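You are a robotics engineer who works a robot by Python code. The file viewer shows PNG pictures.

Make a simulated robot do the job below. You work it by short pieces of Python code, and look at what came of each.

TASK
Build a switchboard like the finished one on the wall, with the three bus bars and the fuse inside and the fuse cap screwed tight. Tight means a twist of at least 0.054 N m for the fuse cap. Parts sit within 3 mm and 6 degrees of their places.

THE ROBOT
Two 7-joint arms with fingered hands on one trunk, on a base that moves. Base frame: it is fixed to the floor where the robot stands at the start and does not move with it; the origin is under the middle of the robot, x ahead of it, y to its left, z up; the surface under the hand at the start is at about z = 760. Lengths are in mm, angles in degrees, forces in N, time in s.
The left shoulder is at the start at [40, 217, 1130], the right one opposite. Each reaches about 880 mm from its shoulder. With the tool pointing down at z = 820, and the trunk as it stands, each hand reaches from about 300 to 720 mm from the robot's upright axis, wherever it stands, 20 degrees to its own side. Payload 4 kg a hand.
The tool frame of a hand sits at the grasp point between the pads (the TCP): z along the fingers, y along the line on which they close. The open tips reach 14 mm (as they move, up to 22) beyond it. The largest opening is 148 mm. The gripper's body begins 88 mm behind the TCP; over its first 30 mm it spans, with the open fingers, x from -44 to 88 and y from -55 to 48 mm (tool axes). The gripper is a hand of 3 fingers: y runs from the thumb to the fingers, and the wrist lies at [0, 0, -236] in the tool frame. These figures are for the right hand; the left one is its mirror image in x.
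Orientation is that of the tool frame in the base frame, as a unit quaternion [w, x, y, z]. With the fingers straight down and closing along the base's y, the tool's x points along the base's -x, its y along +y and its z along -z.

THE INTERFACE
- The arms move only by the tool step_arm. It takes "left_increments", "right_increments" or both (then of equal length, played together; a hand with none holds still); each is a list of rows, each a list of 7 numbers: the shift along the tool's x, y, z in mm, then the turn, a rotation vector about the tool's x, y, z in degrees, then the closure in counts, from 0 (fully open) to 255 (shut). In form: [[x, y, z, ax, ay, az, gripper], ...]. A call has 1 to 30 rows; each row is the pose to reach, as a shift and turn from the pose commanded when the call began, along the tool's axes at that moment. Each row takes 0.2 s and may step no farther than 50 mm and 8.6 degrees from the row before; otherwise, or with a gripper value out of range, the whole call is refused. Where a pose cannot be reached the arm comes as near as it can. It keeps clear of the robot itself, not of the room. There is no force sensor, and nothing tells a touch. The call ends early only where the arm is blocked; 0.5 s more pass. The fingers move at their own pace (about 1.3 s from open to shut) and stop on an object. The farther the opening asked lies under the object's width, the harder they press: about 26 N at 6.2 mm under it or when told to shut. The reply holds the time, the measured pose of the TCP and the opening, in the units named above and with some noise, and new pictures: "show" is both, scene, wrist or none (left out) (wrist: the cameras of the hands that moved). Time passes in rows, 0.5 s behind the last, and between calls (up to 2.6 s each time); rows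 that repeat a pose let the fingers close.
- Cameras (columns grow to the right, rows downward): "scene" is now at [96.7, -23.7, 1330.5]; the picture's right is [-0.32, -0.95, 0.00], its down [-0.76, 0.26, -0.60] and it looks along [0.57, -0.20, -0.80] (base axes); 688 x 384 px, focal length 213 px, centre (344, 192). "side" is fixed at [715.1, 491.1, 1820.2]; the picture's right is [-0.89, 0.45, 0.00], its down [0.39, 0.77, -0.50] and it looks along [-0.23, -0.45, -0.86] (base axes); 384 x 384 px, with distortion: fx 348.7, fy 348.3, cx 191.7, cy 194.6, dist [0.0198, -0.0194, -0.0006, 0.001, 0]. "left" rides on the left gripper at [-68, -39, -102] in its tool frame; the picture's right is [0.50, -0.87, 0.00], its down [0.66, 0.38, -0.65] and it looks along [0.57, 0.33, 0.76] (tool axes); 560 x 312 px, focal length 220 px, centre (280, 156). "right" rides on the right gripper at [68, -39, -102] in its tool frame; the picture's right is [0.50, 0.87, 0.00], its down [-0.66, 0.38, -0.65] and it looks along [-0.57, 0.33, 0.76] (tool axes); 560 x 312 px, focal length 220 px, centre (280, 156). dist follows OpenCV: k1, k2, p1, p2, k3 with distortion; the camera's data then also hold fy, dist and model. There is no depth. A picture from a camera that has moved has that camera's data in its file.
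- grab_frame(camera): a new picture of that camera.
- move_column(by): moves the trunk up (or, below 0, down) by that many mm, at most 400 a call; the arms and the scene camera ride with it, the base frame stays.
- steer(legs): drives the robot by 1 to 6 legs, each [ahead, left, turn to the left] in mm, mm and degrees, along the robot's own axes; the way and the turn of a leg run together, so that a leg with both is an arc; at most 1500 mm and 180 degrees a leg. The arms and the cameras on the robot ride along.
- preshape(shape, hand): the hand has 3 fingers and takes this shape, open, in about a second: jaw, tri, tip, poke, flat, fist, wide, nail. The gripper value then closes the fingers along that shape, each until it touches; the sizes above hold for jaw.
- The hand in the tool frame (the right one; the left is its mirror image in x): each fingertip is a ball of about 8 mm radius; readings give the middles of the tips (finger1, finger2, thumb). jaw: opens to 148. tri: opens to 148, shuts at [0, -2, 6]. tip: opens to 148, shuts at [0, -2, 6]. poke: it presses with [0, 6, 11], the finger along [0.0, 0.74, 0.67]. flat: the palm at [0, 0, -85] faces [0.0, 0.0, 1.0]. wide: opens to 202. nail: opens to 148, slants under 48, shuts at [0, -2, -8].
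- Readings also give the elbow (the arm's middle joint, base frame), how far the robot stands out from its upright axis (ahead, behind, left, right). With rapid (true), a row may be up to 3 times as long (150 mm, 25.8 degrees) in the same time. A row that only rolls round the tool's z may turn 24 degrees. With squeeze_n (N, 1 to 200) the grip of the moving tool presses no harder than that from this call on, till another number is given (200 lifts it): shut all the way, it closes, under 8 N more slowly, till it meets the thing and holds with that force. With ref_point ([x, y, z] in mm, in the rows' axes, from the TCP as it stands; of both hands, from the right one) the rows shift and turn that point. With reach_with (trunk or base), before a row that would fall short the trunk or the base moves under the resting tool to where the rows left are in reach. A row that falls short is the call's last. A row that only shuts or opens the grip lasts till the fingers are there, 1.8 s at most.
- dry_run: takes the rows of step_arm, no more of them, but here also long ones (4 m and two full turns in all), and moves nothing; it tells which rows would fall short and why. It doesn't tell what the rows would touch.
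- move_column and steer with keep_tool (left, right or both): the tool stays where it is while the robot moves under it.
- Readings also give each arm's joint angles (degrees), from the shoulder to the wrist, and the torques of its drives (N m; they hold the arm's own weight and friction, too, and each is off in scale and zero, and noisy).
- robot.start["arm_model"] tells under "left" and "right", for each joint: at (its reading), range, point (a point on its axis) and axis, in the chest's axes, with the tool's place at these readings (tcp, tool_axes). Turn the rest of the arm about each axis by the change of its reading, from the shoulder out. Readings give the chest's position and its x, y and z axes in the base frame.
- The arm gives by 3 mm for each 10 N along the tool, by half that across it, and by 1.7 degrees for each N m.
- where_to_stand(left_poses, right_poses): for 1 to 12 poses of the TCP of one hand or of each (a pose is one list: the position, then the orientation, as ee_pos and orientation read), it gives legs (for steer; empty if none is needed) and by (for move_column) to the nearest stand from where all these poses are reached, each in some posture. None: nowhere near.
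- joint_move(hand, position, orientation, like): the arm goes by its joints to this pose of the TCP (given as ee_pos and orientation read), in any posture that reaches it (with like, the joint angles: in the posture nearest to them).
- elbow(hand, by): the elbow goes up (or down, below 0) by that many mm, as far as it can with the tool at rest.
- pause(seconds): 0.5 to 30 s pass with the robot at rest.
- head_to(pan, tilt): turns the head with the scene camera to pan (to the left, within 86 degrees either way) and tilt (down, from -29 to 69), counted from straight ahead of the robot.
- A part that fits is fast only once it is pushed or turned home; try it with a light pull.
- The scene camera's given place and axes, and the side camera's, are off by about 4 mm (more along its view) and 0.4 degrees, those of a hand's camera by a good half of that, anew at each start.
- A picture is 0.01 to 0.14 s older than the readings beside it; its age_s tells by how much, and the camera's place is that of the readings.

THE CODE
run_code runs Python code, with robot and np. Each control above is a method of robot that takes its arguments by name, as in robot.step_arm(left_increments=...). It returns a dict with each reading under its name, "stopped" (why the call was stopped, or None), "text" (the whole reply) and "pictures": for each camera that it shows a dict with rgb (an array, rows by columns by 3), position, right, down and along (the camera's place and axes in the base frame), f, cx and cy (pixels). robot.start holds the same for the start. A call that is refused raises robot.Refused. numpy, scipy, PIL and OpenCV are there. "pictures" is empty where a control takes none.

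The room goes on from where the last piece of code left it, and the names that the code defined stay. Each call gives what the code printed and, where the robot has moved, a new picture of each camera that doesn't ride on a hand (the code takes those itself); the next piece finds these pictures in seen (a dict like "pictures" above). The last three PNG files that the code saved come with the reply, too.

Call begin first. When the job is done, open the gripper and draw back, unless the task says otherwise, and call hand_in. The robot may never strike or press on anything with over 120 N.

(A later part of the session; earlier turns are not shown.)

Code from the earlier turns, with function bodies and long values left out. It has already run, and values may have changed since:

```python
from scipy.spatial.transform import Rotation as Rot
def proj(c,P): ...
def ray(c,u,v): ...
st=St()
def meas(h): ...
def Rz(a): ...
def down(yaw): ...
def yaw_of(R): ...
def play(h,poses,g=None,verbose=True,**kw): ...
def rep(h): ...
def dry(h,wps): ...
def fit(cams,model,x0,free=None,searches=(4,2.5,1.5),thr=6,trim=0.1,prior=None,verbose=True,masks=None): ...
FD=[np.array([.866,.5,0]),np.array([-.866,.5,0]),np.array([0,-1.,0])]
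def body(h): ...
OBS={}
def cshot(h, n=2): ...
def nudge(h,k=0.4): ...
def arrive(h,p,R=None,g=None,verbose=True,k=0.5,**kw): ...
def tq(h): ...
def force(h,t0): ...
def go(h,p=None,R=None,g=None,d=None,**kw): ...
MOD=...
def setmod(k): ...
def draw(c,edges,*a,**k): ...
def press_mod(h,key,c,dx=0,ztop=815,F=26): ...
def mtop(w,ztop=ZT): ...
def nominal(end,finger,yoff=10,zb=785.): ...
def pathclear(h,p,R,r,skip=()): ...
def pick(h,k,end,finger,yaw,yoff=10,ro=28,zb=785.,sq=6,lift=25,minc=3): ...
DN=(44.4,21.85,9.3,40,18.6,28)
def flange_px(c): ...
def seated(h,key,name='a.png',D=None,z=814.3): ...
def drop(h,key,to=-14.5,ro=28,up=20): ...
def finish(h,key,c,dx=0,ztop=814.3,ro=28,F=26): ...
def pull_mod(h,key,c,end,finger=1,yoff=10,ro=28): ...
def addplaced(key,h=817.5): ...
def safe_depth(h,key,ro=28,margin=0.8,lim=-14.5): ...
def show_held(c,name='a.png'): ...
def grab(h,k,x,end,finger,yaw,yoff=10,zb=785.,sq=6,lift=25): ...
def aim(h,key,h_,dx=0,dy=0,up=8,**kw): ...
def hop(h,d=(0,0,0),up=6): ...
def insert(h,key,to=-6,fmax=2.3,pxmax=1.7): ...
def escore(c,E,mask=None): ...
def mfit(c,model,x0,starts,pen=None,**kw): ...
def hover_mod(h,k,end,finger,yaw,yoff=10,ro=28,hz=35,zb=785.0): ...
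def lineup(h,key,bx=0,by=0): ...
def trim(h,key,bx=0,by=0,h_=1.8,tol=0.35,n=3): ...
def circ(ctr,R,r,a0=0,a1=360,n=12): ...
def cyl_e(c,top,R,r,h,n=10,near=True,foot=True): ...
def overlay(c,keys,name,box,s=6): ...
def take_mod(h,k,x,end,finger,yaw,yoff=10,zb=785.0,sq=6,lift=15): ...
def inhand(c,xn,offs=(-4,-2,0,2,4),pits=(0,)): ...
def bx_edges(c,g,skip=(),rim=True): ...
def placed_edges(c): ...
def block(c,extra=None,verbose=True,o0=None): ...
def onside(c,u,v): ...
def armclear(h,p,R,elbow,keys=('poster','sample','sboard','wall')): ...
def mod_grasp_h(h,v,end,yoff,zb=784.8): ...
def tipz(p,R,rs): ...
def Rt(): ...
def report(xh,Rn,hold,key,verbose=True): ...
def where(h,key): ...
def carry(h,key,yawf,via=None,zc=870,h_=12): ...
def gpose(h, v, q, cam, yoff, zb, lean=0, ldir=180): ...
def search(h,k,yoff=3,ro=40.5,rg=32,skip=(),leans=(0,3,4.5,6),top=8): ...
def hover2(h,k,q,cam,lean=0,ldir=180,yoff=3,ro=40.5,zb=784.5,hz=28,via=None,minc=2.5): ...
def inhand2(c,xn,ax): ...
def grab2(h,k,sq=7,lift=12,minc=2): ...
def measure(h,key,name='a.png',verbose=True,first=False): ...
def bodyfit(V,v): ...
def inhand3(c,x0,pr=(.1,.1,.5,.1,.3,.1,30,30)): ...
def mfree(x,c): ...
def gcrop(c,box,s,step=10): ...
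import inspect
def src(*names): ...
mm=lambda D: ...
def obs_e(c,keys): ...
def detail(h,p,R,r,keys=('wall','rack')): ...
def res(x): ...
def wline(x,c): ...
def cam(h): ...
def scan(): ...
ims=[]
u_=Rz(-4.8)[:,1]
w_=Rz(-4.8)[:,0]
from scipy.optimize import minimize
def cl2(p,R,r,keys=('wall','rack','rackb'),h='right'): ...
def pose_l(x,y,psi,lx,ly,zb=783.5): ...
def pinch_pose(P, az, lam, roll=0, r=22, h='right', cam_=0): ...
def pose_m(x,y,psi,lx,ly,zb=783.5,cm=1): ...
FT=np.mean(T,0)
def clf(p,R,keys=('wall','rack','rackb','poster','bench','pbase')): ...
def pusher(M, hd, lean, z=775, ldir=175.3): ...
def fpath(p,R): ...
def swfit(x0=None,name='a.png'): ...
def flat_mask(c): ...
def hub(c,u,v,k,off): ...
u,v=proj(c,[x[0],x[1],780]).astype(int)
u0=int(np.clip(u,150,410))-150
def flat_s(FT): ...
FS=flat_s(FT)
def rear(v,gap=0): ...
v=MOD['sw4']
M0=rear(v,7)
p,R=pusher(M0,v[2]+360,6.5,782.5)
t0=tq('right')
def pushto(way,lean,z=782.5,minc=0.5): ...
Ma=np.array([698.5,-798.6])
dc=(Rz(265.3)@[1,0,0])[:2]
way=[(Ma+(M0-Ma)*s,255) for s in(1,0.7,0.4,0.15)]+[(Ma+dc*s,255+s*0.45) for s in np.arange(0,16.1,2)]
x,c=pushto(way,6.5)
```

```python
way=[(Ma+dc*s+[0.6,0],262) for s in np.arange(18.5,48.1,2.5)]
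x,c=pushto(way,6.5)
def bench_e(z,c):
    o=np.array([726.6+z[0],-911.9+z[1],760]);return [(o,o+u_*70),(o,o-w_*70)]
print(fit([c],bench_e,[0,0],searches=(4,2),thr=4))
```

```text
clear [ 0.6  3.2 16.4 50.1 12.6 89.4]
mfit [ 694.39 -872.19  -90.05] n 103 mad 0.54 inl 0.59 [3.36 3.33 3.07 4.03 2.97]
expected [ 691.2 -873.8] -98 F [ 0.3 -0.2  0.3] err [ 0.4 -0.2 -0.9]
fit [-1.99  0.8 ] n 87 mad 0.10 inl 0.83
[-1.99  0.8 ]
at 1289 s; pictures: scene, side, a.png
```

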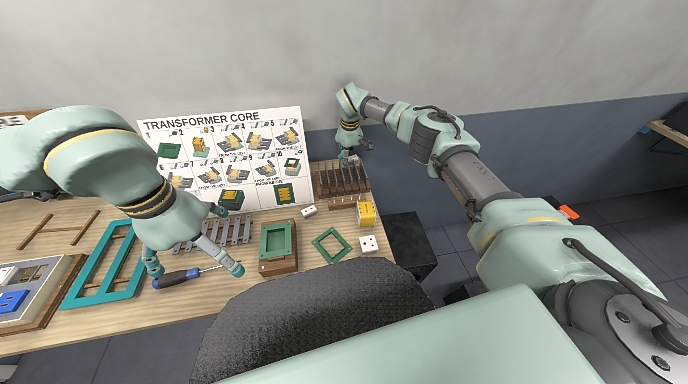

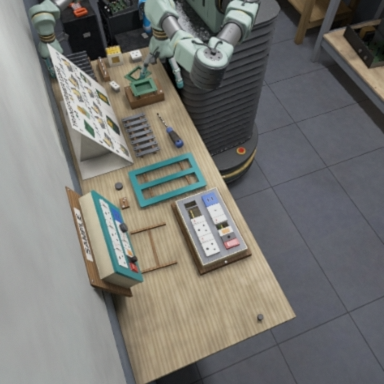

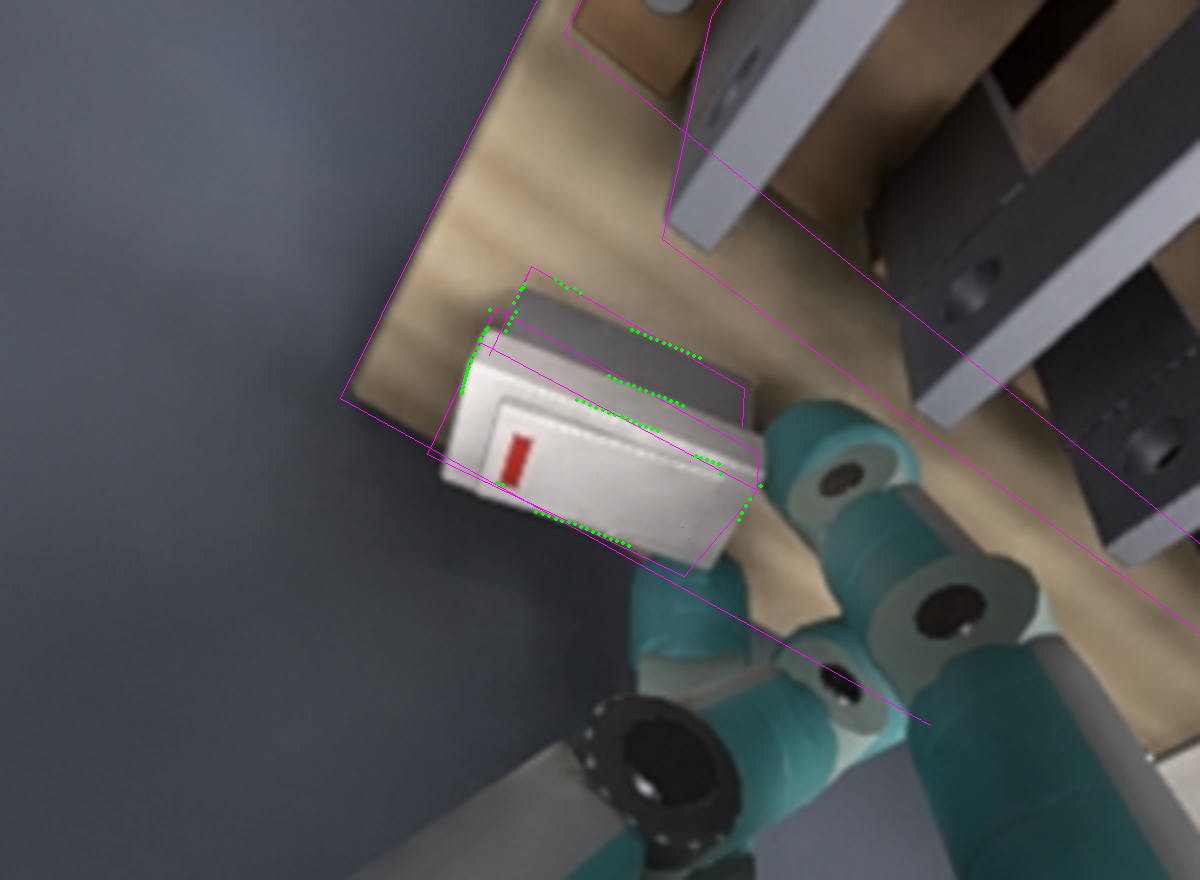

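```python
x,c=swfit([695,-872,-80]);MOD['sw4'][:3]=list(x)
ce,Rb,hb=OBS['wall'];print(ce)
for y in(-885,-890,-895):
    for x_ in(686,691,696):
        best=None
        for s0 in([205,-15,0],):
            def f(z):
                a=cl2(*pinch_pose([x_,y,783],z[0],z[1],z[2],r=35,cam_=-1),40,('wall','rack','rackb','bench'));b=cl2(*pinch_pose([x_,y,783],z[0],z[1],z[2],r=35,cam_=-1),32,('wall','rack','rackb','bench'))
                return -min(a.min(),b.min())+0.1*abs(z[2])+max(0,abs(z[2])-4)
            r_=minimize(f,s0,method='Nelder-Mead',options=dict(xatol=.2,fatol=.05,initial_simplex=np.array(s0)+np.vstack([np.zeros(3),np.eye(3)*4])))
        z=r_.x;p,R=pinch_pose([x_,y,783],*z,r=35,cam_=-1);print(x_,y,z.round(1),cl2(p,R,40,('wall','rack','rackb','bench')).round(1),cl2(p,R,32,('wall','rack','rackb','bench')).round(1),tipz(p,R,[35]*3),round(yaw_of(R)))
```

```text
mfit [ 694.57 -870.92  -81.51] n 171 mad 0.28 inl 0.86 [6.31 6.31 5.31 3.13 6.31]
[ 876.48  255.55 1000.  ]
686 -885 [211.5 -14.4   0.9] [2.  2.2 6.7 4.7] [4.6 2.4 2.1 3.6] [770.0, 782.5, 783.5] 61
691 -885 [209.1 -16.1   3.8] [1.7 5.2 4.9 2.3] [4.  5.4 1.7 1.6] [768.5, 781.0, 785.0] 58
696 -885 [205.4 -16.5   3.8] [-0.2 12.7  1.6 -0.2] [ 2.  12.9 -0.1  0.7] [768.2, 781.0, 785.0] 55
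686 -890 [207.7 -14.2   1.9] [4.9 5.  8.9 6.6] [7.3 4.7 4.7 5. ] [770.1, 782.0, 784.0] 57
691 -890 [205.4 -15.2   4. ] [3.4 9.2 7.  4.5] [5.7 9.3 3.4 3.4] [769.3, 780.9, 785.1] 55
696 -890 [202.1 -15.9   3.9] [ 1.6 16.4  3.7  1.6] [ 3.7 16.3  1.7  1.7] [768.7, 780.9, 785.1] 51
686 -895 [203.9 -13.1   4. ] [ 7.4  7.7 11.3  9.2] [9.7 7.6 7.4 7.5] [771.2, 780.9, 785.1] 54
691 -895 [202.3 -14.9   4. ] [ 5.2 12.4  9.4  6.6] [ 7.4 12.4  6.   5.2] [769.5, 780.9, 785.1] 52
696 -895 [198.3 -14.9   3.7] [ 3.3 19.4  5.4  3.5] [ 5.4 17.8  3.3  3.3] [769.5, 781.1, 784.9] 48
at 1289 s; pictures: a.png
```

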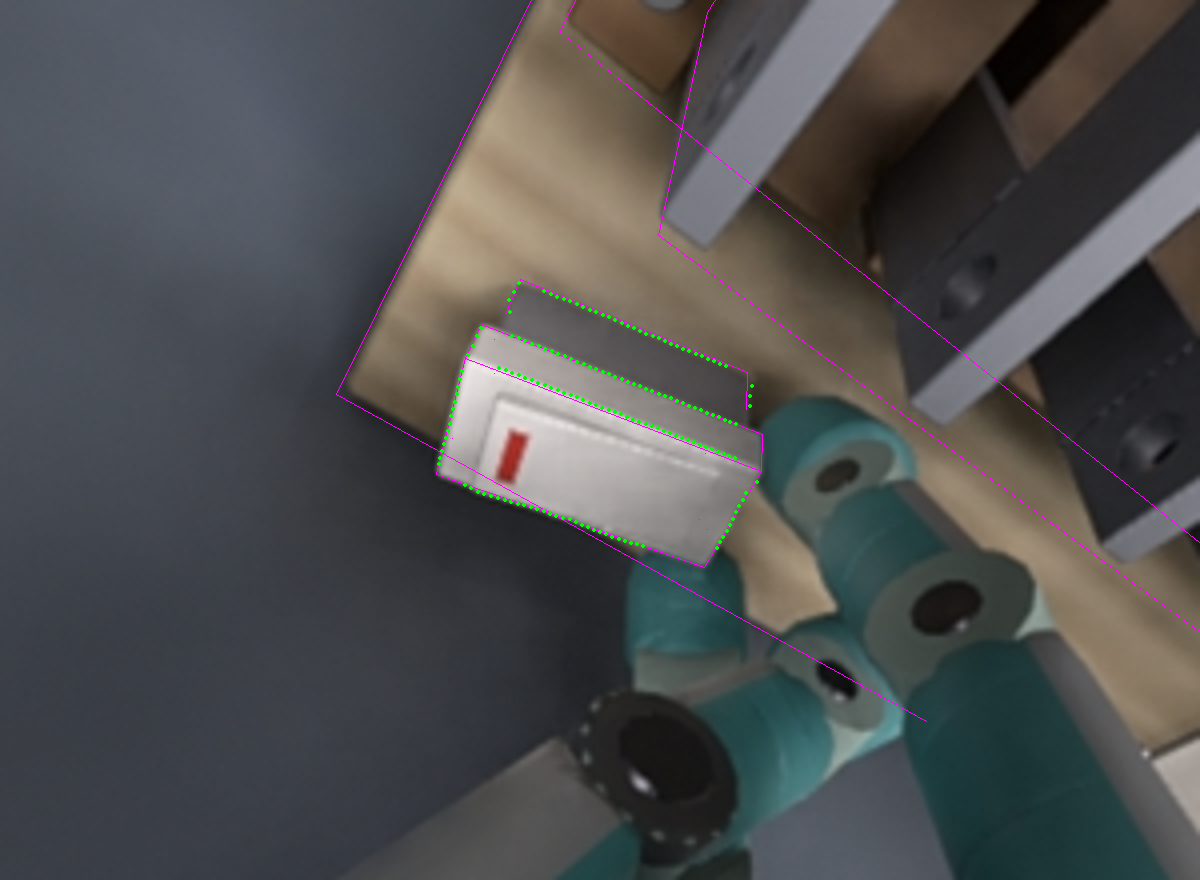

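```python
setmod('sw4')
def ballpose(B,k,yaw,lx,ly):
    R=Rot.from_rotvec(np.radians([-ly,lx,0])).as_matrix()@down(yaw);return np.array(B,float)-R@FT[k],R
def clb(p,R,k,keys=('wall','rack','rackb','bench','sw4')):
    P=np.asarray(p)+FS[:,:3]@R.T;o=[]
    for kk in keys:
        c,Rb,hb=OBS[kk];q=abs((P-c)@Rb)-hb;d=np.linalg.norm(np.maximum(q,0),axis=1)+np.minimum(q.max(1),0)-FS[:,3]
        if kk=='sw4': d[k*21:k*21+7]=99
        if kk=='wall': d[63+4]+=12
        o.append(d.min())
    return np.array(o)
def mpt(v,a,b): return np.array(v[:2])+(Rz(v[2])@[a,b,0])[:2]
v=MOD['sw4']
for a in(-8,0,6):
    B=np.r_[mpt(v,a,10.9+8+2.5),777]
    best=None
    for s0 in([-55,-14,0],[-40,-15,-10],[-60,-20,10]):
        f=lambda z:-min(clb(*ballpose(B,1,*z),1).min(),10)+0.1*np.hypot(z[1],z[2])+max(0,-62-z[0])
        r_=minimize(f,s0,method='Nelder-Mead',options=dict(xatol=.2,fatol=.05,initial_simplex=np.array(s0)+np.vstack([np.zeros(3),np.eye(3)*4])))
        if best is None or r_.fun<best.fun: best=r_
    p,R=ballpose(B,1,*best.x);print(a,B,best.x.round(1),clb(p,R,1).round(1),clb(p+[-12,-2,0],R,1).round(1),(p+FT@R.T).round(1).tolist(),R[:,2])
```

```text
-8 [ 714.56 -859.85  777.  ] [-61.6 -14.2   0.8] [ 6.  17.3 37.9  6.   6. ] [17.8  8.5 26.9  6.   1.3] [[705.6, -833.2, 774.3], [714.6, -859.8, 777.0], [722.0, -835.0, 805.0]] [ 0.24 -0.01 -0.97]
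0 [ 715.74 -867.76  777.  ] [-62.   -9.3   0.9] [-0.5 25.9 42.3  6.8 -0.5] [11.3 16.4 31.   6.8 -3. ] [[706.8, -841.0, 775.1], [715.7, -867.8, 777.0], [725.8, -843.0, 804.3]] [ 0.16 -0.02 -0.99]
6 [ 716.63 -873.69  777.  ] [-62.   -7.5   4. ] [-3.3 29.1 43.9  5.6 -3.3] [ 8.5 19.4 32.5  5.6 -9.1] [[707.7, -847.1, 773.9], [716.6, -873.7, 777.0], [727.6, -847.5, 802.6]] [ 0.13 -0.07 -0.99]
at 1289 s; pictures: none, as the robot has not moved
```

```python
def ballpath(poses,k=1,minc=1.0,nomod=False):
    cl=np.min([clb(p,R,k) for p,R in poses],0).round(1);print('clear',cl);assert cl[:4].min()>minc and (nomod or cl[4]>minc)
    play('right',poses+[poses[-1]],verbose=False)
def ballnow(k=1): p,R=st.cmd['right'];return p+R@FT[k]
v=MOD['sw4'];B0=ballnow();y0=yaw_of(st.cmd['right'][1]);print(B0,y0)
Bs=np.r_[mpt(v,-22.2-8-3,6.5),781.5];print(Bs)
B1=B0+[0,7,0]
poses=[ballpose(B0+(B1-B0)*s,1,y0,-6.5,0.5) for s in(0.5,1)]+[ballpose(B1+(np.r_[Bs[0],B1[1],Bs[2]]-B1)*s**1.6,1,y0+(-50-y0)*s,-6.5+1.5*s,0.5) for s in np.linspace(0.1,1,10)]+[ballpose(Bs,1,-50,-5,0.5)]
print(np.array([clb(p,R,1) for p,R in poses]).round(1));print(dry('right',[poses[-1]])[:50])
```

```text
[ 709.23 -846.4   784.1 ] 1.1249229831553287
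[ 696.1  -837.12  781.5 ]
[[ 6.4  2.9 16.2 12.6  3. ]
 [ 6.7  2.7 15.9 12.6  6.5]
 [ 6.4  3.2 16.  12.6  8.9]
 [ 6.2  3.8 16.1 12.6 11.3]
 [ 6.3  4.4 16.2 12.6 13.4]
 [ 6.8  5.2 16.3 12.5 12.5]
 [ 7.5  6.1 16.4 12.4 11.5]
 [ 8.6  7.1 16.6 12.3 10.3]
 [10.   8.2 16.8 12.2  9.2]
 [11.7  9.5 17.1 12.1  8. ]
 [13.7 10.8 17.4 11.9  7. ]
 [15.9 12.2 17.7 11.7  6.1]
 [16.1 12.  17.5 11.7  7. ]]
every row is in reach
right fingertips at the last
at 1289 s; pictures: scene, side
```

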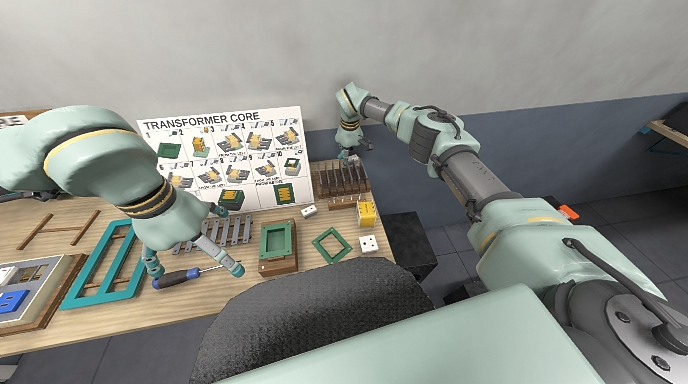

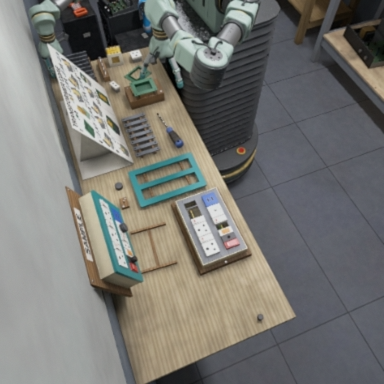

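```python
B1=B0+[0,10.5,0]
poses=[ballpose(B0+(B1-B0)*s,1,y0,-6.5,0.5) for s in(0.5,1)]+[ballpose(B1+(np.r_[Bs[0],B1[1],Bs[2]]-B1)*s**1.6,1,y0+(-50-y0)*s,-6.5+1.5*s,0.5) for s in np.linspace(0.1,1,10)]+[ballpose(Bs,1,-50,-5,0.5)]
ballpath(poses);rep('right');t0=tq('right')
def swfit2(x0,name='a.png'):
    c=cshot('right');c['mask']=flat_mask(c) if st.last['right_shape']=='flat' else c['mask']
    x=mfit(c,mm(DN),x0,[np.array([a,b,w]) for w in(0,-8,8,-16) for a,b in((0,0),(0,2.5),(0,-2.5))],searches=(3.5,2,1.5),thr=4)
    E=mm(DN)(x,c)+obs_e(c,['rack','rackb'])+bench_e([0,0],c)
    u,v=proj(c,[x[0],x[1],780]).astype(int);u=int(np.clip(u,150,410));v=int(np.clip(v,110,200))
    draw(c,E,4,box=(u-150,v-110,u+150,v+110),pts=fit.pts[0]).save(name);return x,c
x,c=swfit2(v[:3],'b.png');MOD['sw4'][:3]=list(x);setmod('sw4')
def steerpush(dist,off,yaw=-50,lx=-5,ly=0.5,b=None):
    v=MOD['sw4'];B=ballnow();loc=Rz(-v[2])@np.r_[B[:2]-v[:2],0];print('ball in module frame',loc.round(1))
    Bc=np.r_[mpt(v,-30.2,loc[1] if b is None else b),781.5];d=Rz(v[2]+off)@[1,0,0]
    poses=[ballpose(B+(Bc-B)*s,1,yaw,lx,ly) for s in(0.5,1)]+[ballpose(Bc+d*s,1,yaw,lx,ly) for s in np.arange(1.5,dist+0.01,1.5)]
    ballpath(poses,nomod=True);ce=mpt(v,dist*0.8,0)
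    x,c=swfit2([ce[0],ce[1],v[2]-dist*np.sign(off)]);print('moved',(x-v[:3]).round(1),'F',force('right',t0).round(1));return x,c
x,c=steerpush(7.5,25)
```

```text
clear [ 6.5  2.4 15.6 11.7  4.7]
right t1292 p [ 679.4 -831.1  795.4] err [ 0.35 -0.17  0.29] aerr [0.06 0.27 0.15] yaw -49.7 w 0.0 q [79, 16, -82, 48, -135, 99, 142]
mfit [ 695.15 -872.01  -81.64] n 147 mad 0.20 inl 0.81 [5.92 5.92 5.92 5.92 4.84 5.92 5.92 5.92 5.91 5.92 5.92 5.92]
ball in module frame [-34.4   6.    0. ]
clear [10.5 12.5 17.9 11.7  5.5]
mfit [ 695.11 -879.    -92.  ] n 161 mad 0.13 inl 0.82 [6.11 5.11 6.11 6.11 5.12 6.11 6.11 5.12 6.11 6.11 5.08 6.11]
moved [ -0.   -7.  -10.4] F [-1.3 -0.7  1.2]
at 1294 s; pictures: scene, side, b.png, a.png
```

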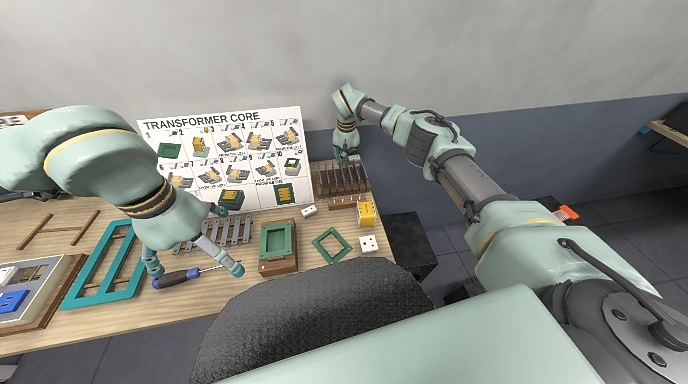

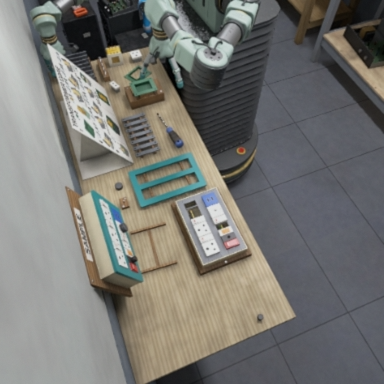

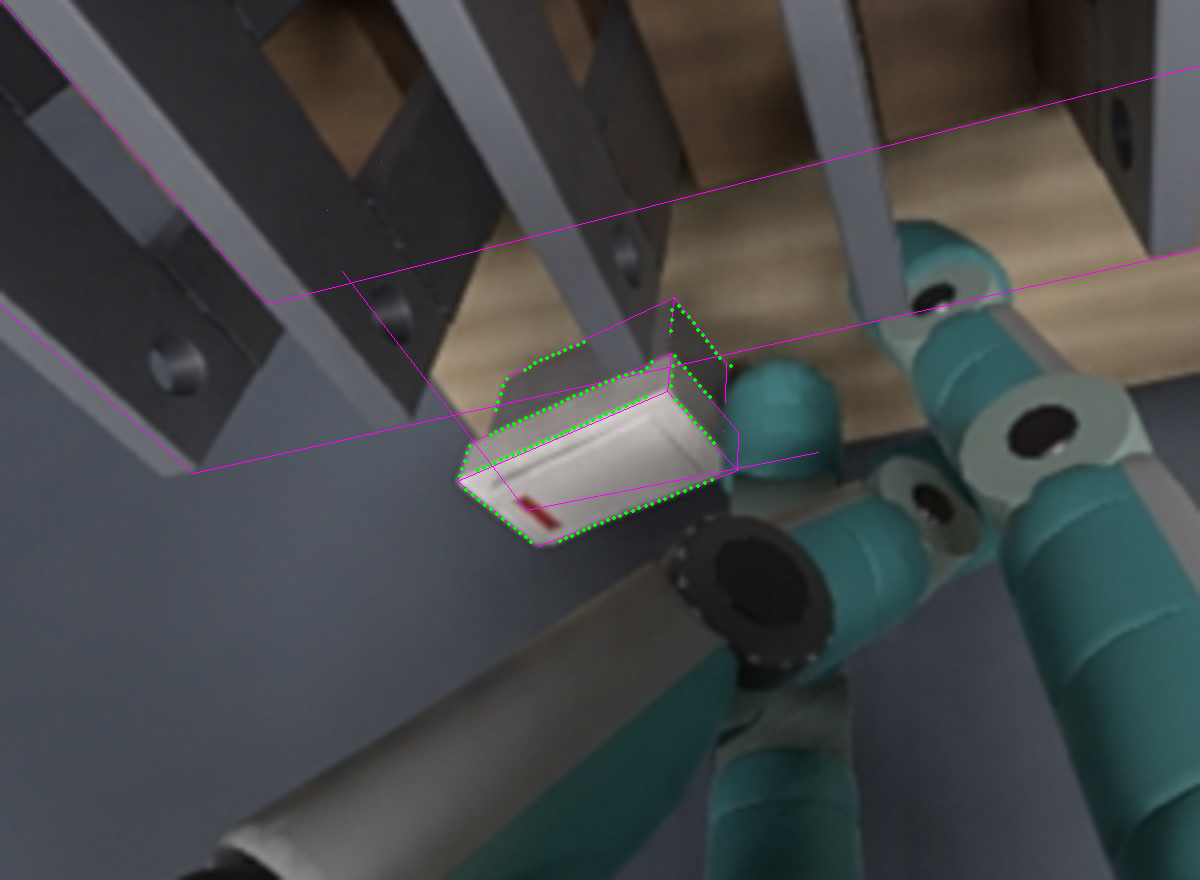

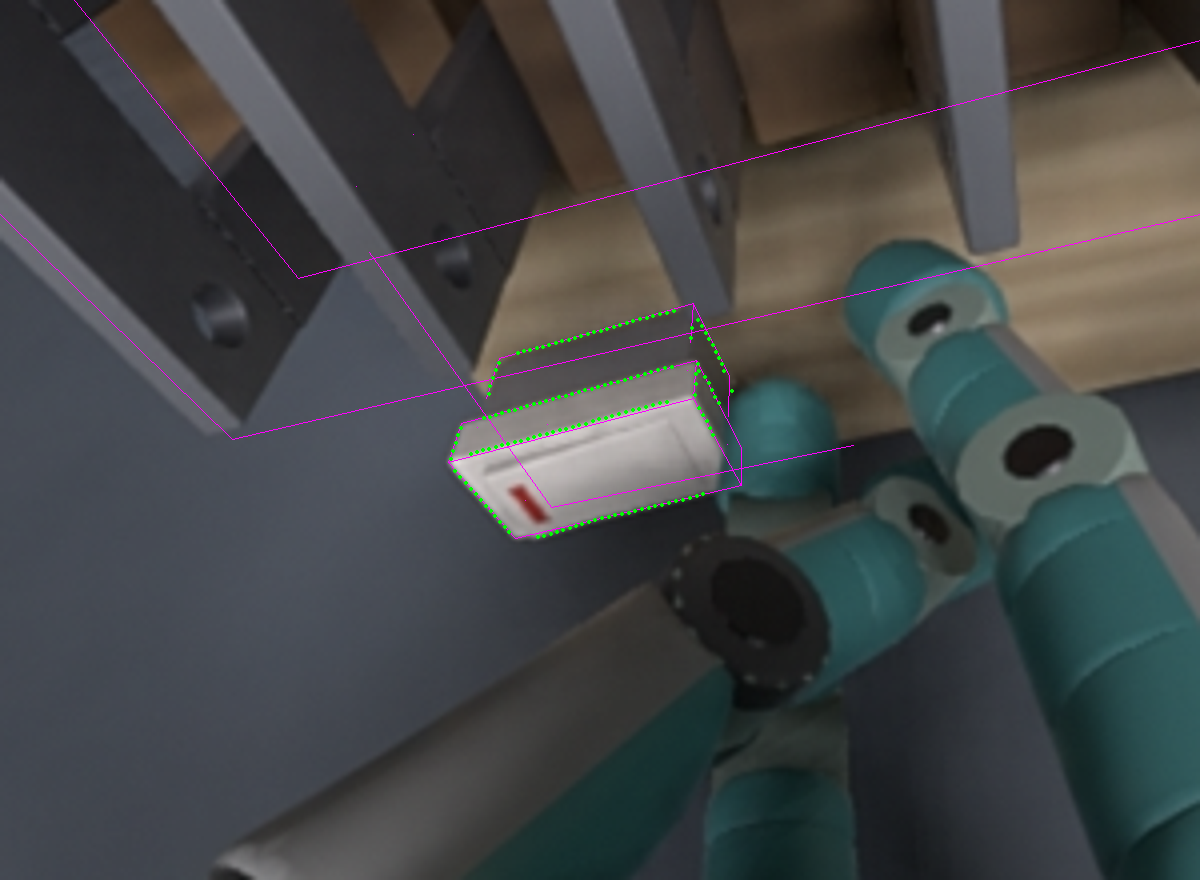

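```python
MOD['sw4'][:3]=list(x);setmod('sw4');PS=[-50,-5,0.5]
def steer2(fw,rate=2.8,b=9.0,yaw=-60):
    global PS
    v=MOD['sw4'];B=ballnow();print('ball in module frame',(Rz(-v[2])@np.r_[B[:2]-v[:2],0]).round(1))
    vs=[list(v[:3])]
    for i in range(4):
        w=vs[-1];ce=mpt([w[0],w[1],w[2]-rate*fw/8],fw/4,0);vs.append([ce[0],ce[1],w[2]-rate*fw/4])
    Bs=[np.r_[mpt(w,-30.2,b),781.5] for w in vs]
    lx=max(np.arange(-20,-3.9,1.),key=lambda l:min(min(clb(*ballpose(q,1,yaw,l,0.5),1)[:4].min() for q in(Bs[0],Bs[-1])),7)+0.05*l)
    back=(Rz(v[2])@[-1.5,0,0]);Q=[yaw,lx,0.5]
    poses=[ballpose(B+back,1,*PS)]+[ballpose(B+back+(Bs[0]-B)*s,1,*(np.array(PS)+(np.array(Q)-PS)*s)) for s in(0.33,0.66,1)]+[ballpose(q,1,*Q) for q in Bs]
    ballpath(poses,nomod=True);PS=Q
    x,c=swfit2(np.array(vs[-1])+[0,0,6]);print('lean',lx,'planned',np.round(vs[-1],1),'moved',(x-v[:3]).round(1),'F',force('right',t0).round(1))
    assert fit.inl>0.7
    MOD['sw4'][:3]=list(x);setmod('sw4');return x,c
x,c=steer2(4)
```

```text
ball in module frame [-31.7   4.6   0. ]
clear [ 7.3 16.8 22.8 11.1  6.1]
mfit [ 696.52 -885.68 -104.06] n 154 mad 0.27 inl 0.90 [5.79 4.59 5.79 5.85 4.63 5.85 5.79 3.55 5.79 5.85 4.58 5.85]
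lean -11.0 planned [ 694.6 -883.  -103.2] moved [  1.4  -6.7 -12.1] F [-1.5 -0.8  0.3]
at 1296 s; pictures: scene, side, a.png
```

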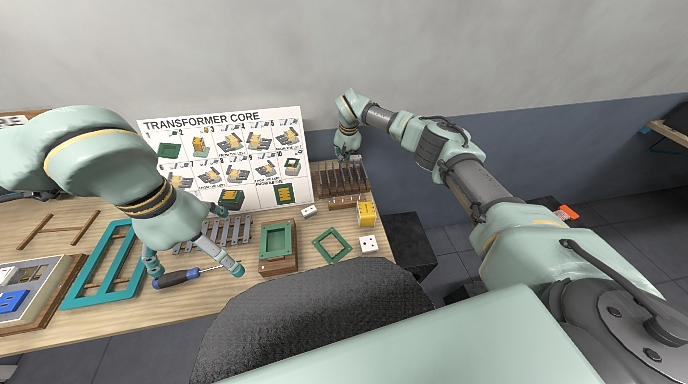

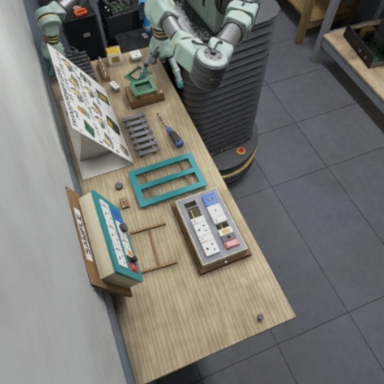

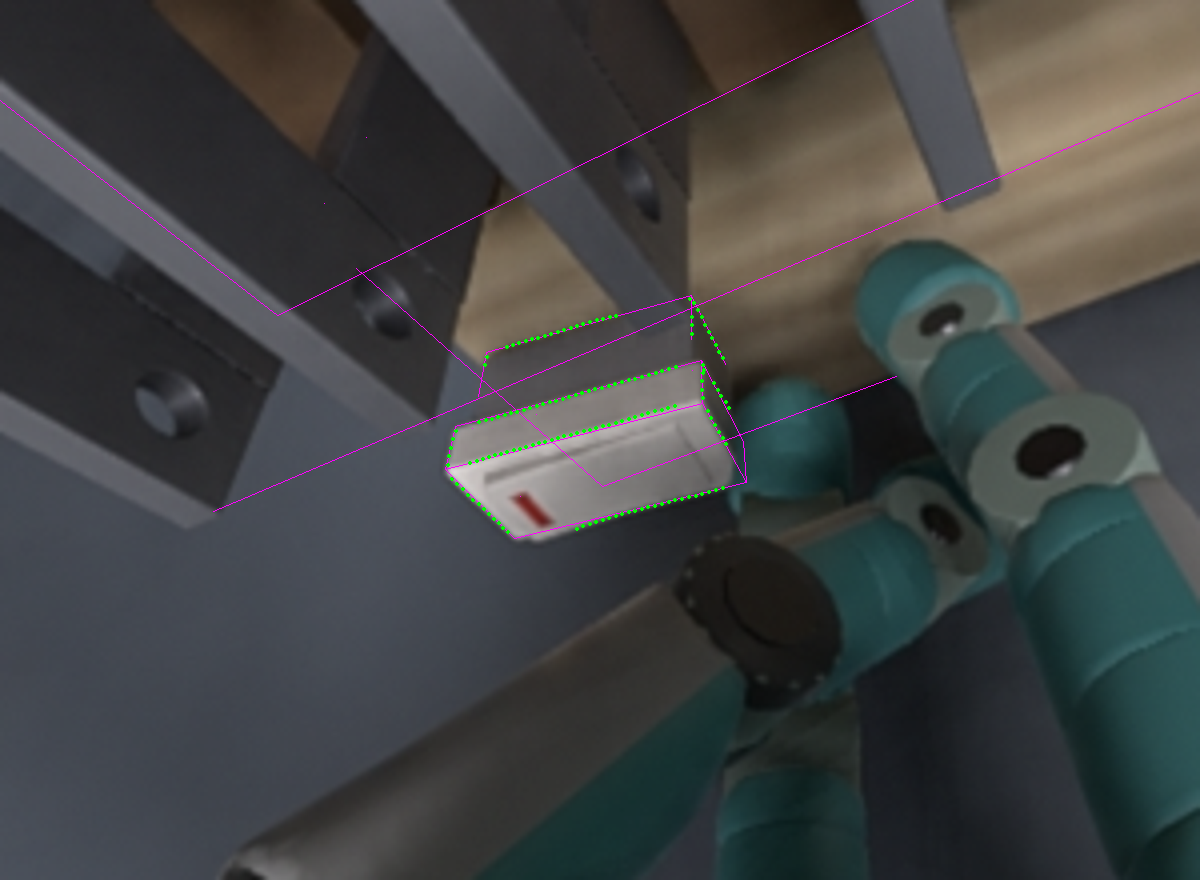

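```python
v=MOD['sw4'];print(v,ballnow())
for a in(-10,-7):
    B=np.r_[mpt(v,a,10.9+8+2),779]
    best=None
    for s0 in([-60,-20,0],[-50,-20,-10],[-62,-25,10]):
        f=lambda z:-min(np.r_[clb(*ballpose(B,1,*z),1),clb(*ballpose(B+[-18,-1,0],1,*z),1)[:4]].min(),10)+0.03*np.hypot(z[1],z[2])+max(0,-72-z[0])
        r_=minimize(f,s0,method='Nelder-Mead',options=dict(xatol=.2,fatol=.05,initial_simplex=np.array(s0)+np.vstack([np.zeros(3),np.eye(3)*4])))
        if best is None or r_.fun<best.fun: best=r_
    p,R=ballpose(B,1,*best.x);print(a,B,best.x.round(1),clb(p,R,1).round(1),clb(p+[-18,-1,0],R,1).round(1),(p+FT@R.T).round(1).tolist(),dry('right',[(p,R)])[:300])
rep('right')
```

```text
[np.float64(696.521420404428), np.float64(-885.6837542313751), np.float64(-104.05973370332092), 22] [ 710.24 -855.61  781.5 ]
-10 [ 719.22 -881.06  779.  ] [-61.1 -19.8  -3.5] [ 3.  15.3 42.   9.1  3. ] [20.9  3.  25.9  9.1 -2.2] [[709.9, -854.4, 777.4], [719.2, -881.1, 779.0], [723.4, -858.2, 809.3]] every row is in reach
right fingertips at the last pose, as now bent (base frame): [[711.0, -854.0, 778.0], [720.0, -881.0, 779.0], [725.0, -858.0, 810.0]]
-7 [ 718.5  -883.97  779.  ] [-67.2 -20.9  -2.9] [ 1.5 13.3 41.4  9.7  1.5] [19.4  1.5 28.5  9.7 -3.8] [[712.0, -856.5, 778.0], [718.5, -884.0, 779.0], [724.5, -862.4, 810.0]] every row is in reach
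right fingertips at the last pose, as now bent (base frame): [[713.0, -856.0, 778.0], [720.0, -884.0, 779.0], [726.0, -862.0, 811.0]]
right t1296 p [ 693.8 -847.1  792.7] err [ 0.66 -0.33 -0.78] aerr [-0.14 -0.17  0.21] yaw -59.3 w 0.0 q [76, 20, -79, 54, -139, 94, 156]
at 1296 s; pictures: scene, side
```

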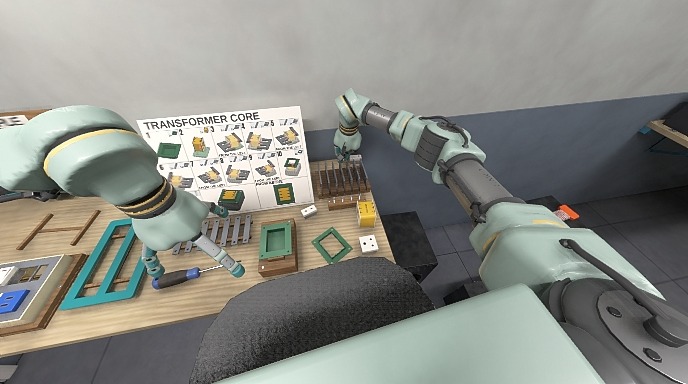

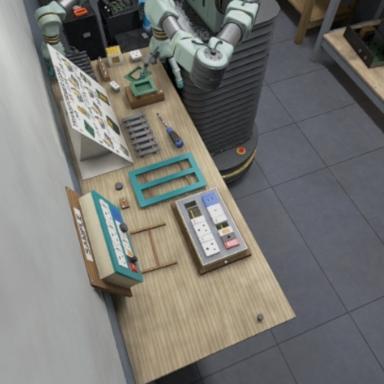

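```python
def corner_push(dist,phi=50,yaw=-55,rb=9.2,c2=196.,side=1):
    global PS
    v=MOD['sw4'];B=ballnow();print('ball in module frame',(Rz(-v[2])@np.r_[B[:2]-v[:2],0]).round(1))
    f=np.array([np.cos(np.radians(phi)),-side*np.sin(np.radians(phi))]);r=np.array([-22.2,side*10.9]);tau=r[0]*f[1]-r[1]*f[0]
    vs=[list(v[:3])]
    for i in range(4):
        w=vs[-1];dw=np.degrees(tau/c2)*dist/4;ce=mpt([w[0],w[1],w[2]+dw/2],*(f*dist/4));vs.append([ce[0],ce[1],w[2]+dw])
    Bs=[np.r_[mpt(w,*(r-f*rb)),781.5] for w in vs];Bp=np.r_[mpt(v,*(r-f*(rb+2))),781.5]
    lx=max(np.arange(-24,-3.9,1.),key=lambda l:min(min(clb(*ballpose(q,1,yaw,l,0),1)[:4].min() for q in(Bp,Bs[-1])),7)+0.05*l)
    Q=np.array([yaw,lx,0]);Cn=np.r_[mpt(v,*r),781.5];d0=B-Cn;d1=Bp-Cn;a0,a1=[np.arctan2(d[1],d[0]) for d in(d0,d1)];r0=max(np.linalg.norm(d0[:2])+1,rb+2)
    poses=[ballpose(Cn+(r0+(rb+2-r0)*s)*np.array([np.cos(a0+(a1-a0)*s),np.sin(a0+(a1-a0)*s),0]),1,*(np.array(PS)+(Q-PS)*min(1,s*1.3))) for s in(0,0.33,0.66,1,1)]+[ballpose(q,1,*Q) for q in Bs]
    ballpath(poses,nomod=True);PS=list(Q)
    x,c=swfit2(np.array(vs[-1])+[0,0,6]);print('lean',lx,'planned',np.round(vs[-1],1),'moved',(x-v[:3]).round(1),'F',force('right',t0).round(1))
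    assert fit.inl>0.7
    MOD['sw4'][:3]=list(x);setmod('sw4');return x,c
x,c=corner_push(4,55)
```

```text
ball in module frame [-32.5   6.    0. ]
clear [ 3.1  5.  27.7  8.2  6. ]
mfit [ 690.06 -884.89  -92.52] n 77 mad 0.24 inl 0.66 [2.89 2.99 2.87 2.89 3.04 2.87 2.87 2.95 2.87 3.01 3.   2.88]
lean -24.0 planned [ 693.  -887.6  -90.1] moved [-6.5  0.8 11.5] F [-3.6 -1.3  1.6]
Traceback (most recent call last):
  File "code236", line 16, in <module>
    x,c=corner_push(4,55)
        ~~~~~~~~~~~^^^^^^
  File "code236", line 14, in corner_push
    assert fit.inl>0.7
           ^^^^^^^^^^^
AssertionError
at 1299 s; pictures: scene, side, a.png
```

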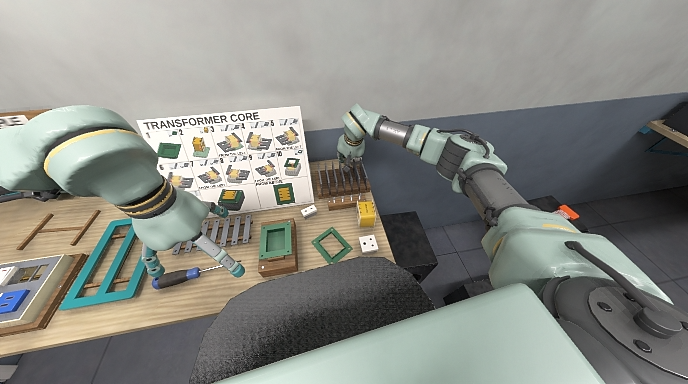

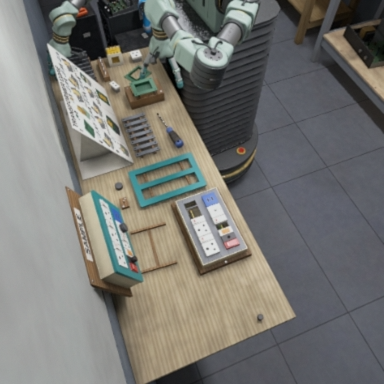

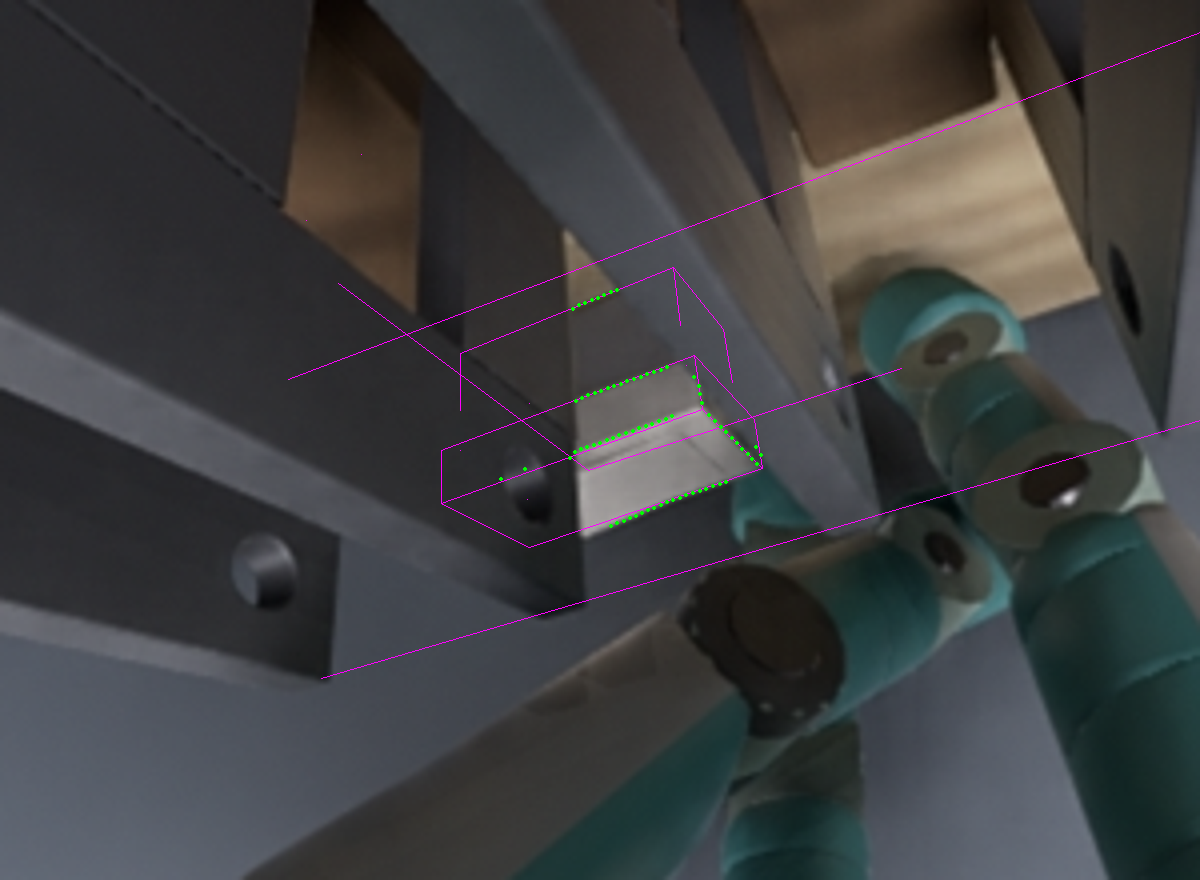

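```python
MOD['sw4'][:3]=[690.06,-884.89,-92.5];setmod('sw4')
B=ballnow();print(B,PS)
Q=np.array([-45,-10,0]);B2=np.array([706,-849,781.5])
poses=[ballpose(B+[0.5,3,0],1,*PS)]+[ballpose(B+[0.5,3,0]+(B2-B-[0.5,3,0])*s,1,*(np.array(PS)+(Q-PS)*s)) for s in(0.2,0.4,0.6,0.8,1)]
print(np.array([clb(p,R,1) for p,R in poses]).round(1))
ballpath(poses,nomod=True);PS=list(Q)
x,c=swfit2(MOD['sw4'][:3]);rep('right')
```

```text
[ 711.48 -860.11  781.5 ] [np.float64(-55.0), np.float64(-24.0), np.float64(0.0)]
[[14.5  5.2 27.9  8.2  7.8]
 [14.7  8.4 27.3  8.4  8.3]
 [14.4 11.1 26.5  8.8  8.9]
 [12.8 13.9 25.6  9.2  9.7]
 [11.3 14.6 24.7  9.7 10.5]
 [ 9.7 14.5 23.7 10.3 11.5]]
clear [ 9.7  5.2 23.7  8.2  7.8]
mfit [ 689.81 -885.99  -92.4 ] n 163 mad 0.18 inl 0.82 [5.61 4.62 5.61 5.61 4.62 5.61 5.61 4.63 5.61 5.61 5.61 5.62]
right t1301 p [ 689.  -843.1  793.9] err [1.64 1.23 0.35] aerr [0.08 0.03 0.17] yaw -44.4 w 0.0 q [78, 20, -82, 54, -135, 93, 142]
at 1301 s; pictures: scene, side, a.png
```

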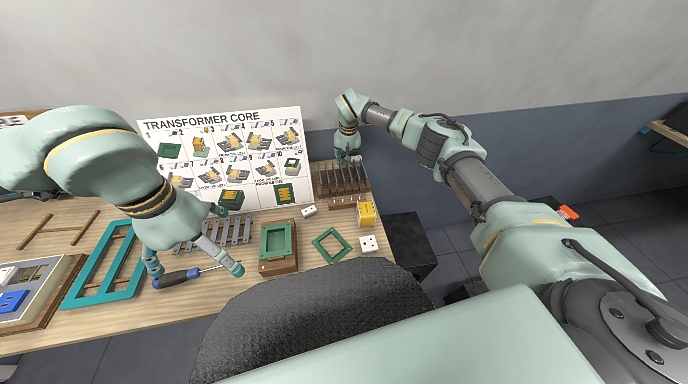

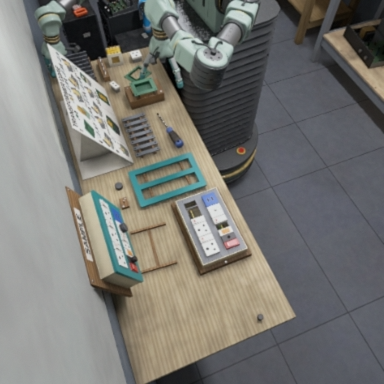

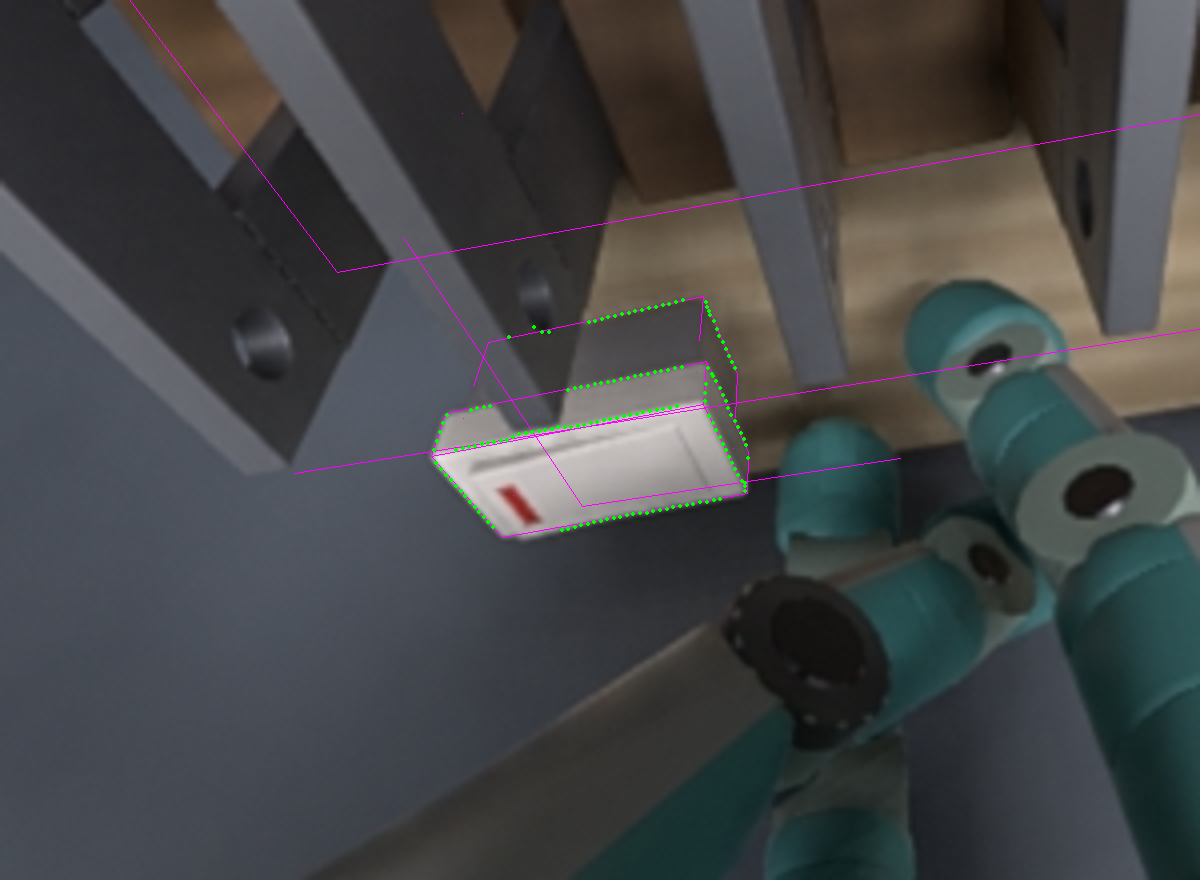

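```python
MOD['sw4'][:3]=[690.8,-885.3,-92.4];setmod('sw4');nudge('right',0.6)
s_=inspect.getsource(corner_push).replace('np.arange(-24,-3.9,1.)','np.arange(-14,-3.9,1.)');exec(s_)
x,c=corner_push(4,45,yaw=-50,rb=9.5);rep('right')
```

```text
ball in module frame [-37.7  14.6   0. ]
clear [ 7.4 11.9 22.   9.9  6.4]
mfit [ 687.23 -886.12  -86.8 ] n 134 mad 0.14 inl 0.77 [4.67 4.67 3.4  4.67 4.67 3.4  2.96 4.65 2.76 4.67 4.67 3.4 ]
lean -13.0 planned [ 688.1 -888.2  -83.1] moved [-3.6 -0.8  5.6] F [-1.  -0.5  0.6]
right t1303 p [ 683.6 -851.6  792.2] err [ 0.31 -0.27 -0.46] aerr [-0.17 -0.1   0.1 ] yaw -49.1 w 0.0 q [76, 24, -80, 62, -139, 92, 151]
at 1303 s; pictures: scene, side, a.png
```

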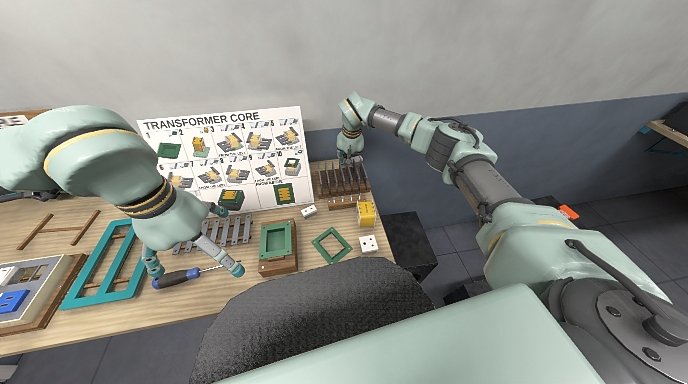

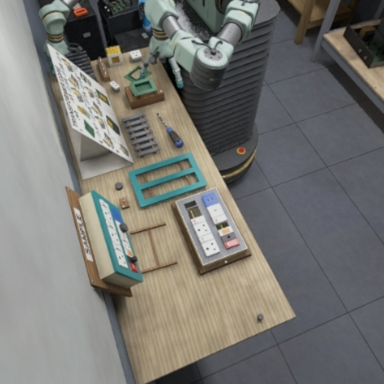

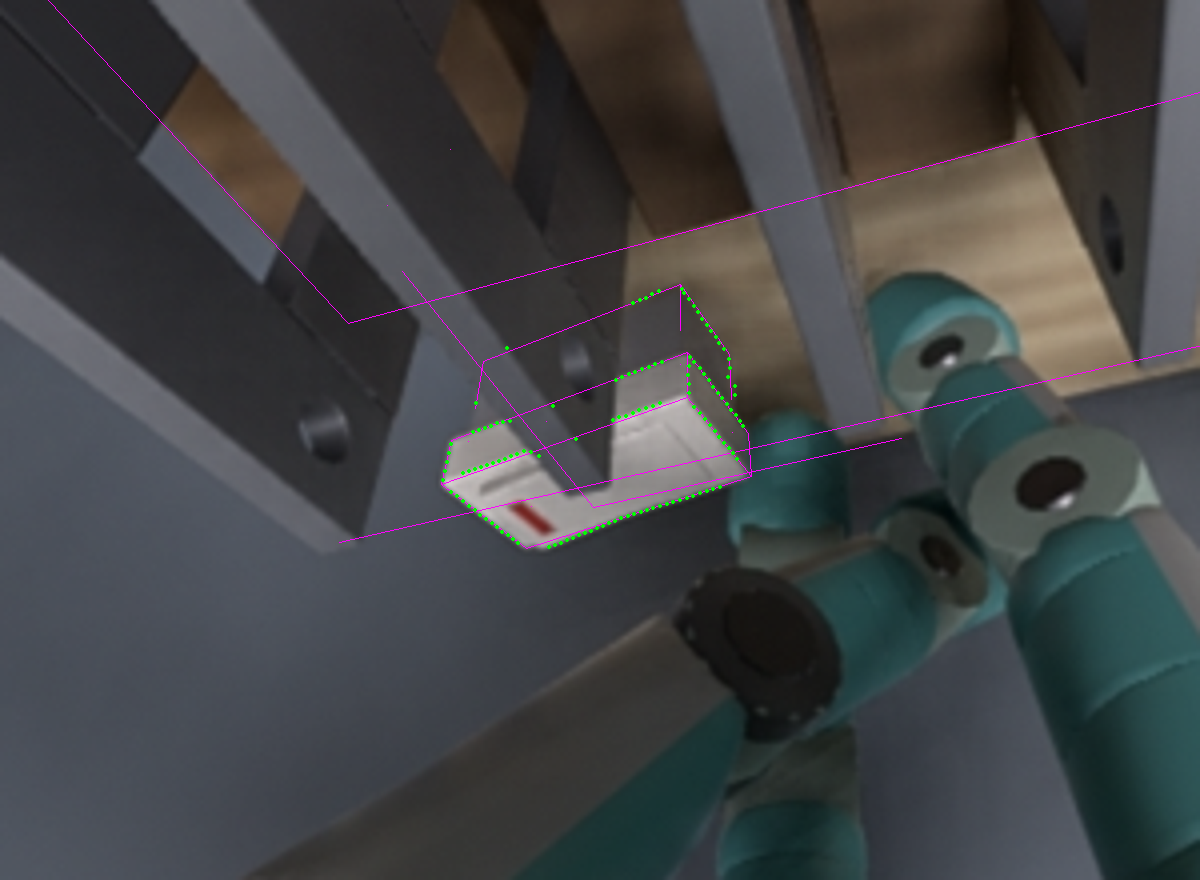

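```python
def face_push(fw,rate,b,yaw=-60,rb=9.6):
    global PS
    v=MOD['sw4'];B=ballnow();print('ball in module frame',(Rz(-v[2])@np.r_[B[:2]-v[:2],0]).round(1))
    vs=[list(v[:3])]
    for i in range(4):
        w=vs[-1];ce=mpt([w[0],w[1],w[2]+rate*fw/8],fw/4,0);vs.append([ce[0],ce[1],w[2]+rate*fw/4])
    Bs=[np.r_[mpt(w,-22.2-rb,b),781.5] for w in vs];bk=Rz(v[2])@[-1,0,0];Bp=Bs[0]+bk*2.5
    B1=B+bk*max(0,(Bp-B)@bk)
    lx=max(np.arange(-14,6.1,1.),key=lambda l:min(min(clb(*ballpose(q,1,yaw,l,0),1)[:4].min() for q in(Bp,Bs[-1])),9)-0.05*abs(l))
    Q=np.array([yaw,lx,0])
    poses=[ballpose(B1,1,*PS)]+[ballpose(B1+(Bp-B1)*s,1,*(np.array(PS)+(Q-PS)*s)) for s in(0.25,0.5,0.75,1,1)]+[ballpose(q,1,*Q) for q in Bs]
    ballpath(poses,nomod=True);PS=list(Q)
    x,c=swfit2(np.array(vs[-1])+[0,0,6]);print('lean',lx,'planned',np.round(vs[-1],1),'moved',(x-v[:3]).round(1),'F',force('right',t0).round(1))
    assert fit.inl>0.7
    MOD['sw4'][:3]=list(x);setmod('sw4');return x,c
x,c=face_push(5,2.0,-3);rep('right')
```

```text
ball in module frame [-27.8  16.4   0. ]
clear [7.2 8.4 7.5 9.9 4.5]
mfit [ 685.98 -893.08  -83.48] n 96 mad 0.39 inl 0.95 [3.7  3.68 3.7  3.67 3.69 4.95 3.5  3.39 3.35 4.95 4.45 4.95]
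lean 1.0 planned [ 687.9 -891.1  -76.8] moved [-1.3 -7.   3.3] F [0.6 0.4 0.7]
right t1307 p [ 663.6 -852.1  796.4] err [ 0.07 -0.03 -0.45] aerr [0.12 0.12 0.1 ] yaw -59.9 w 0.0 q [80, 17, -83, 44, -132, 104, 144]
at 1307 s; pictures: scene, side, a.png
```

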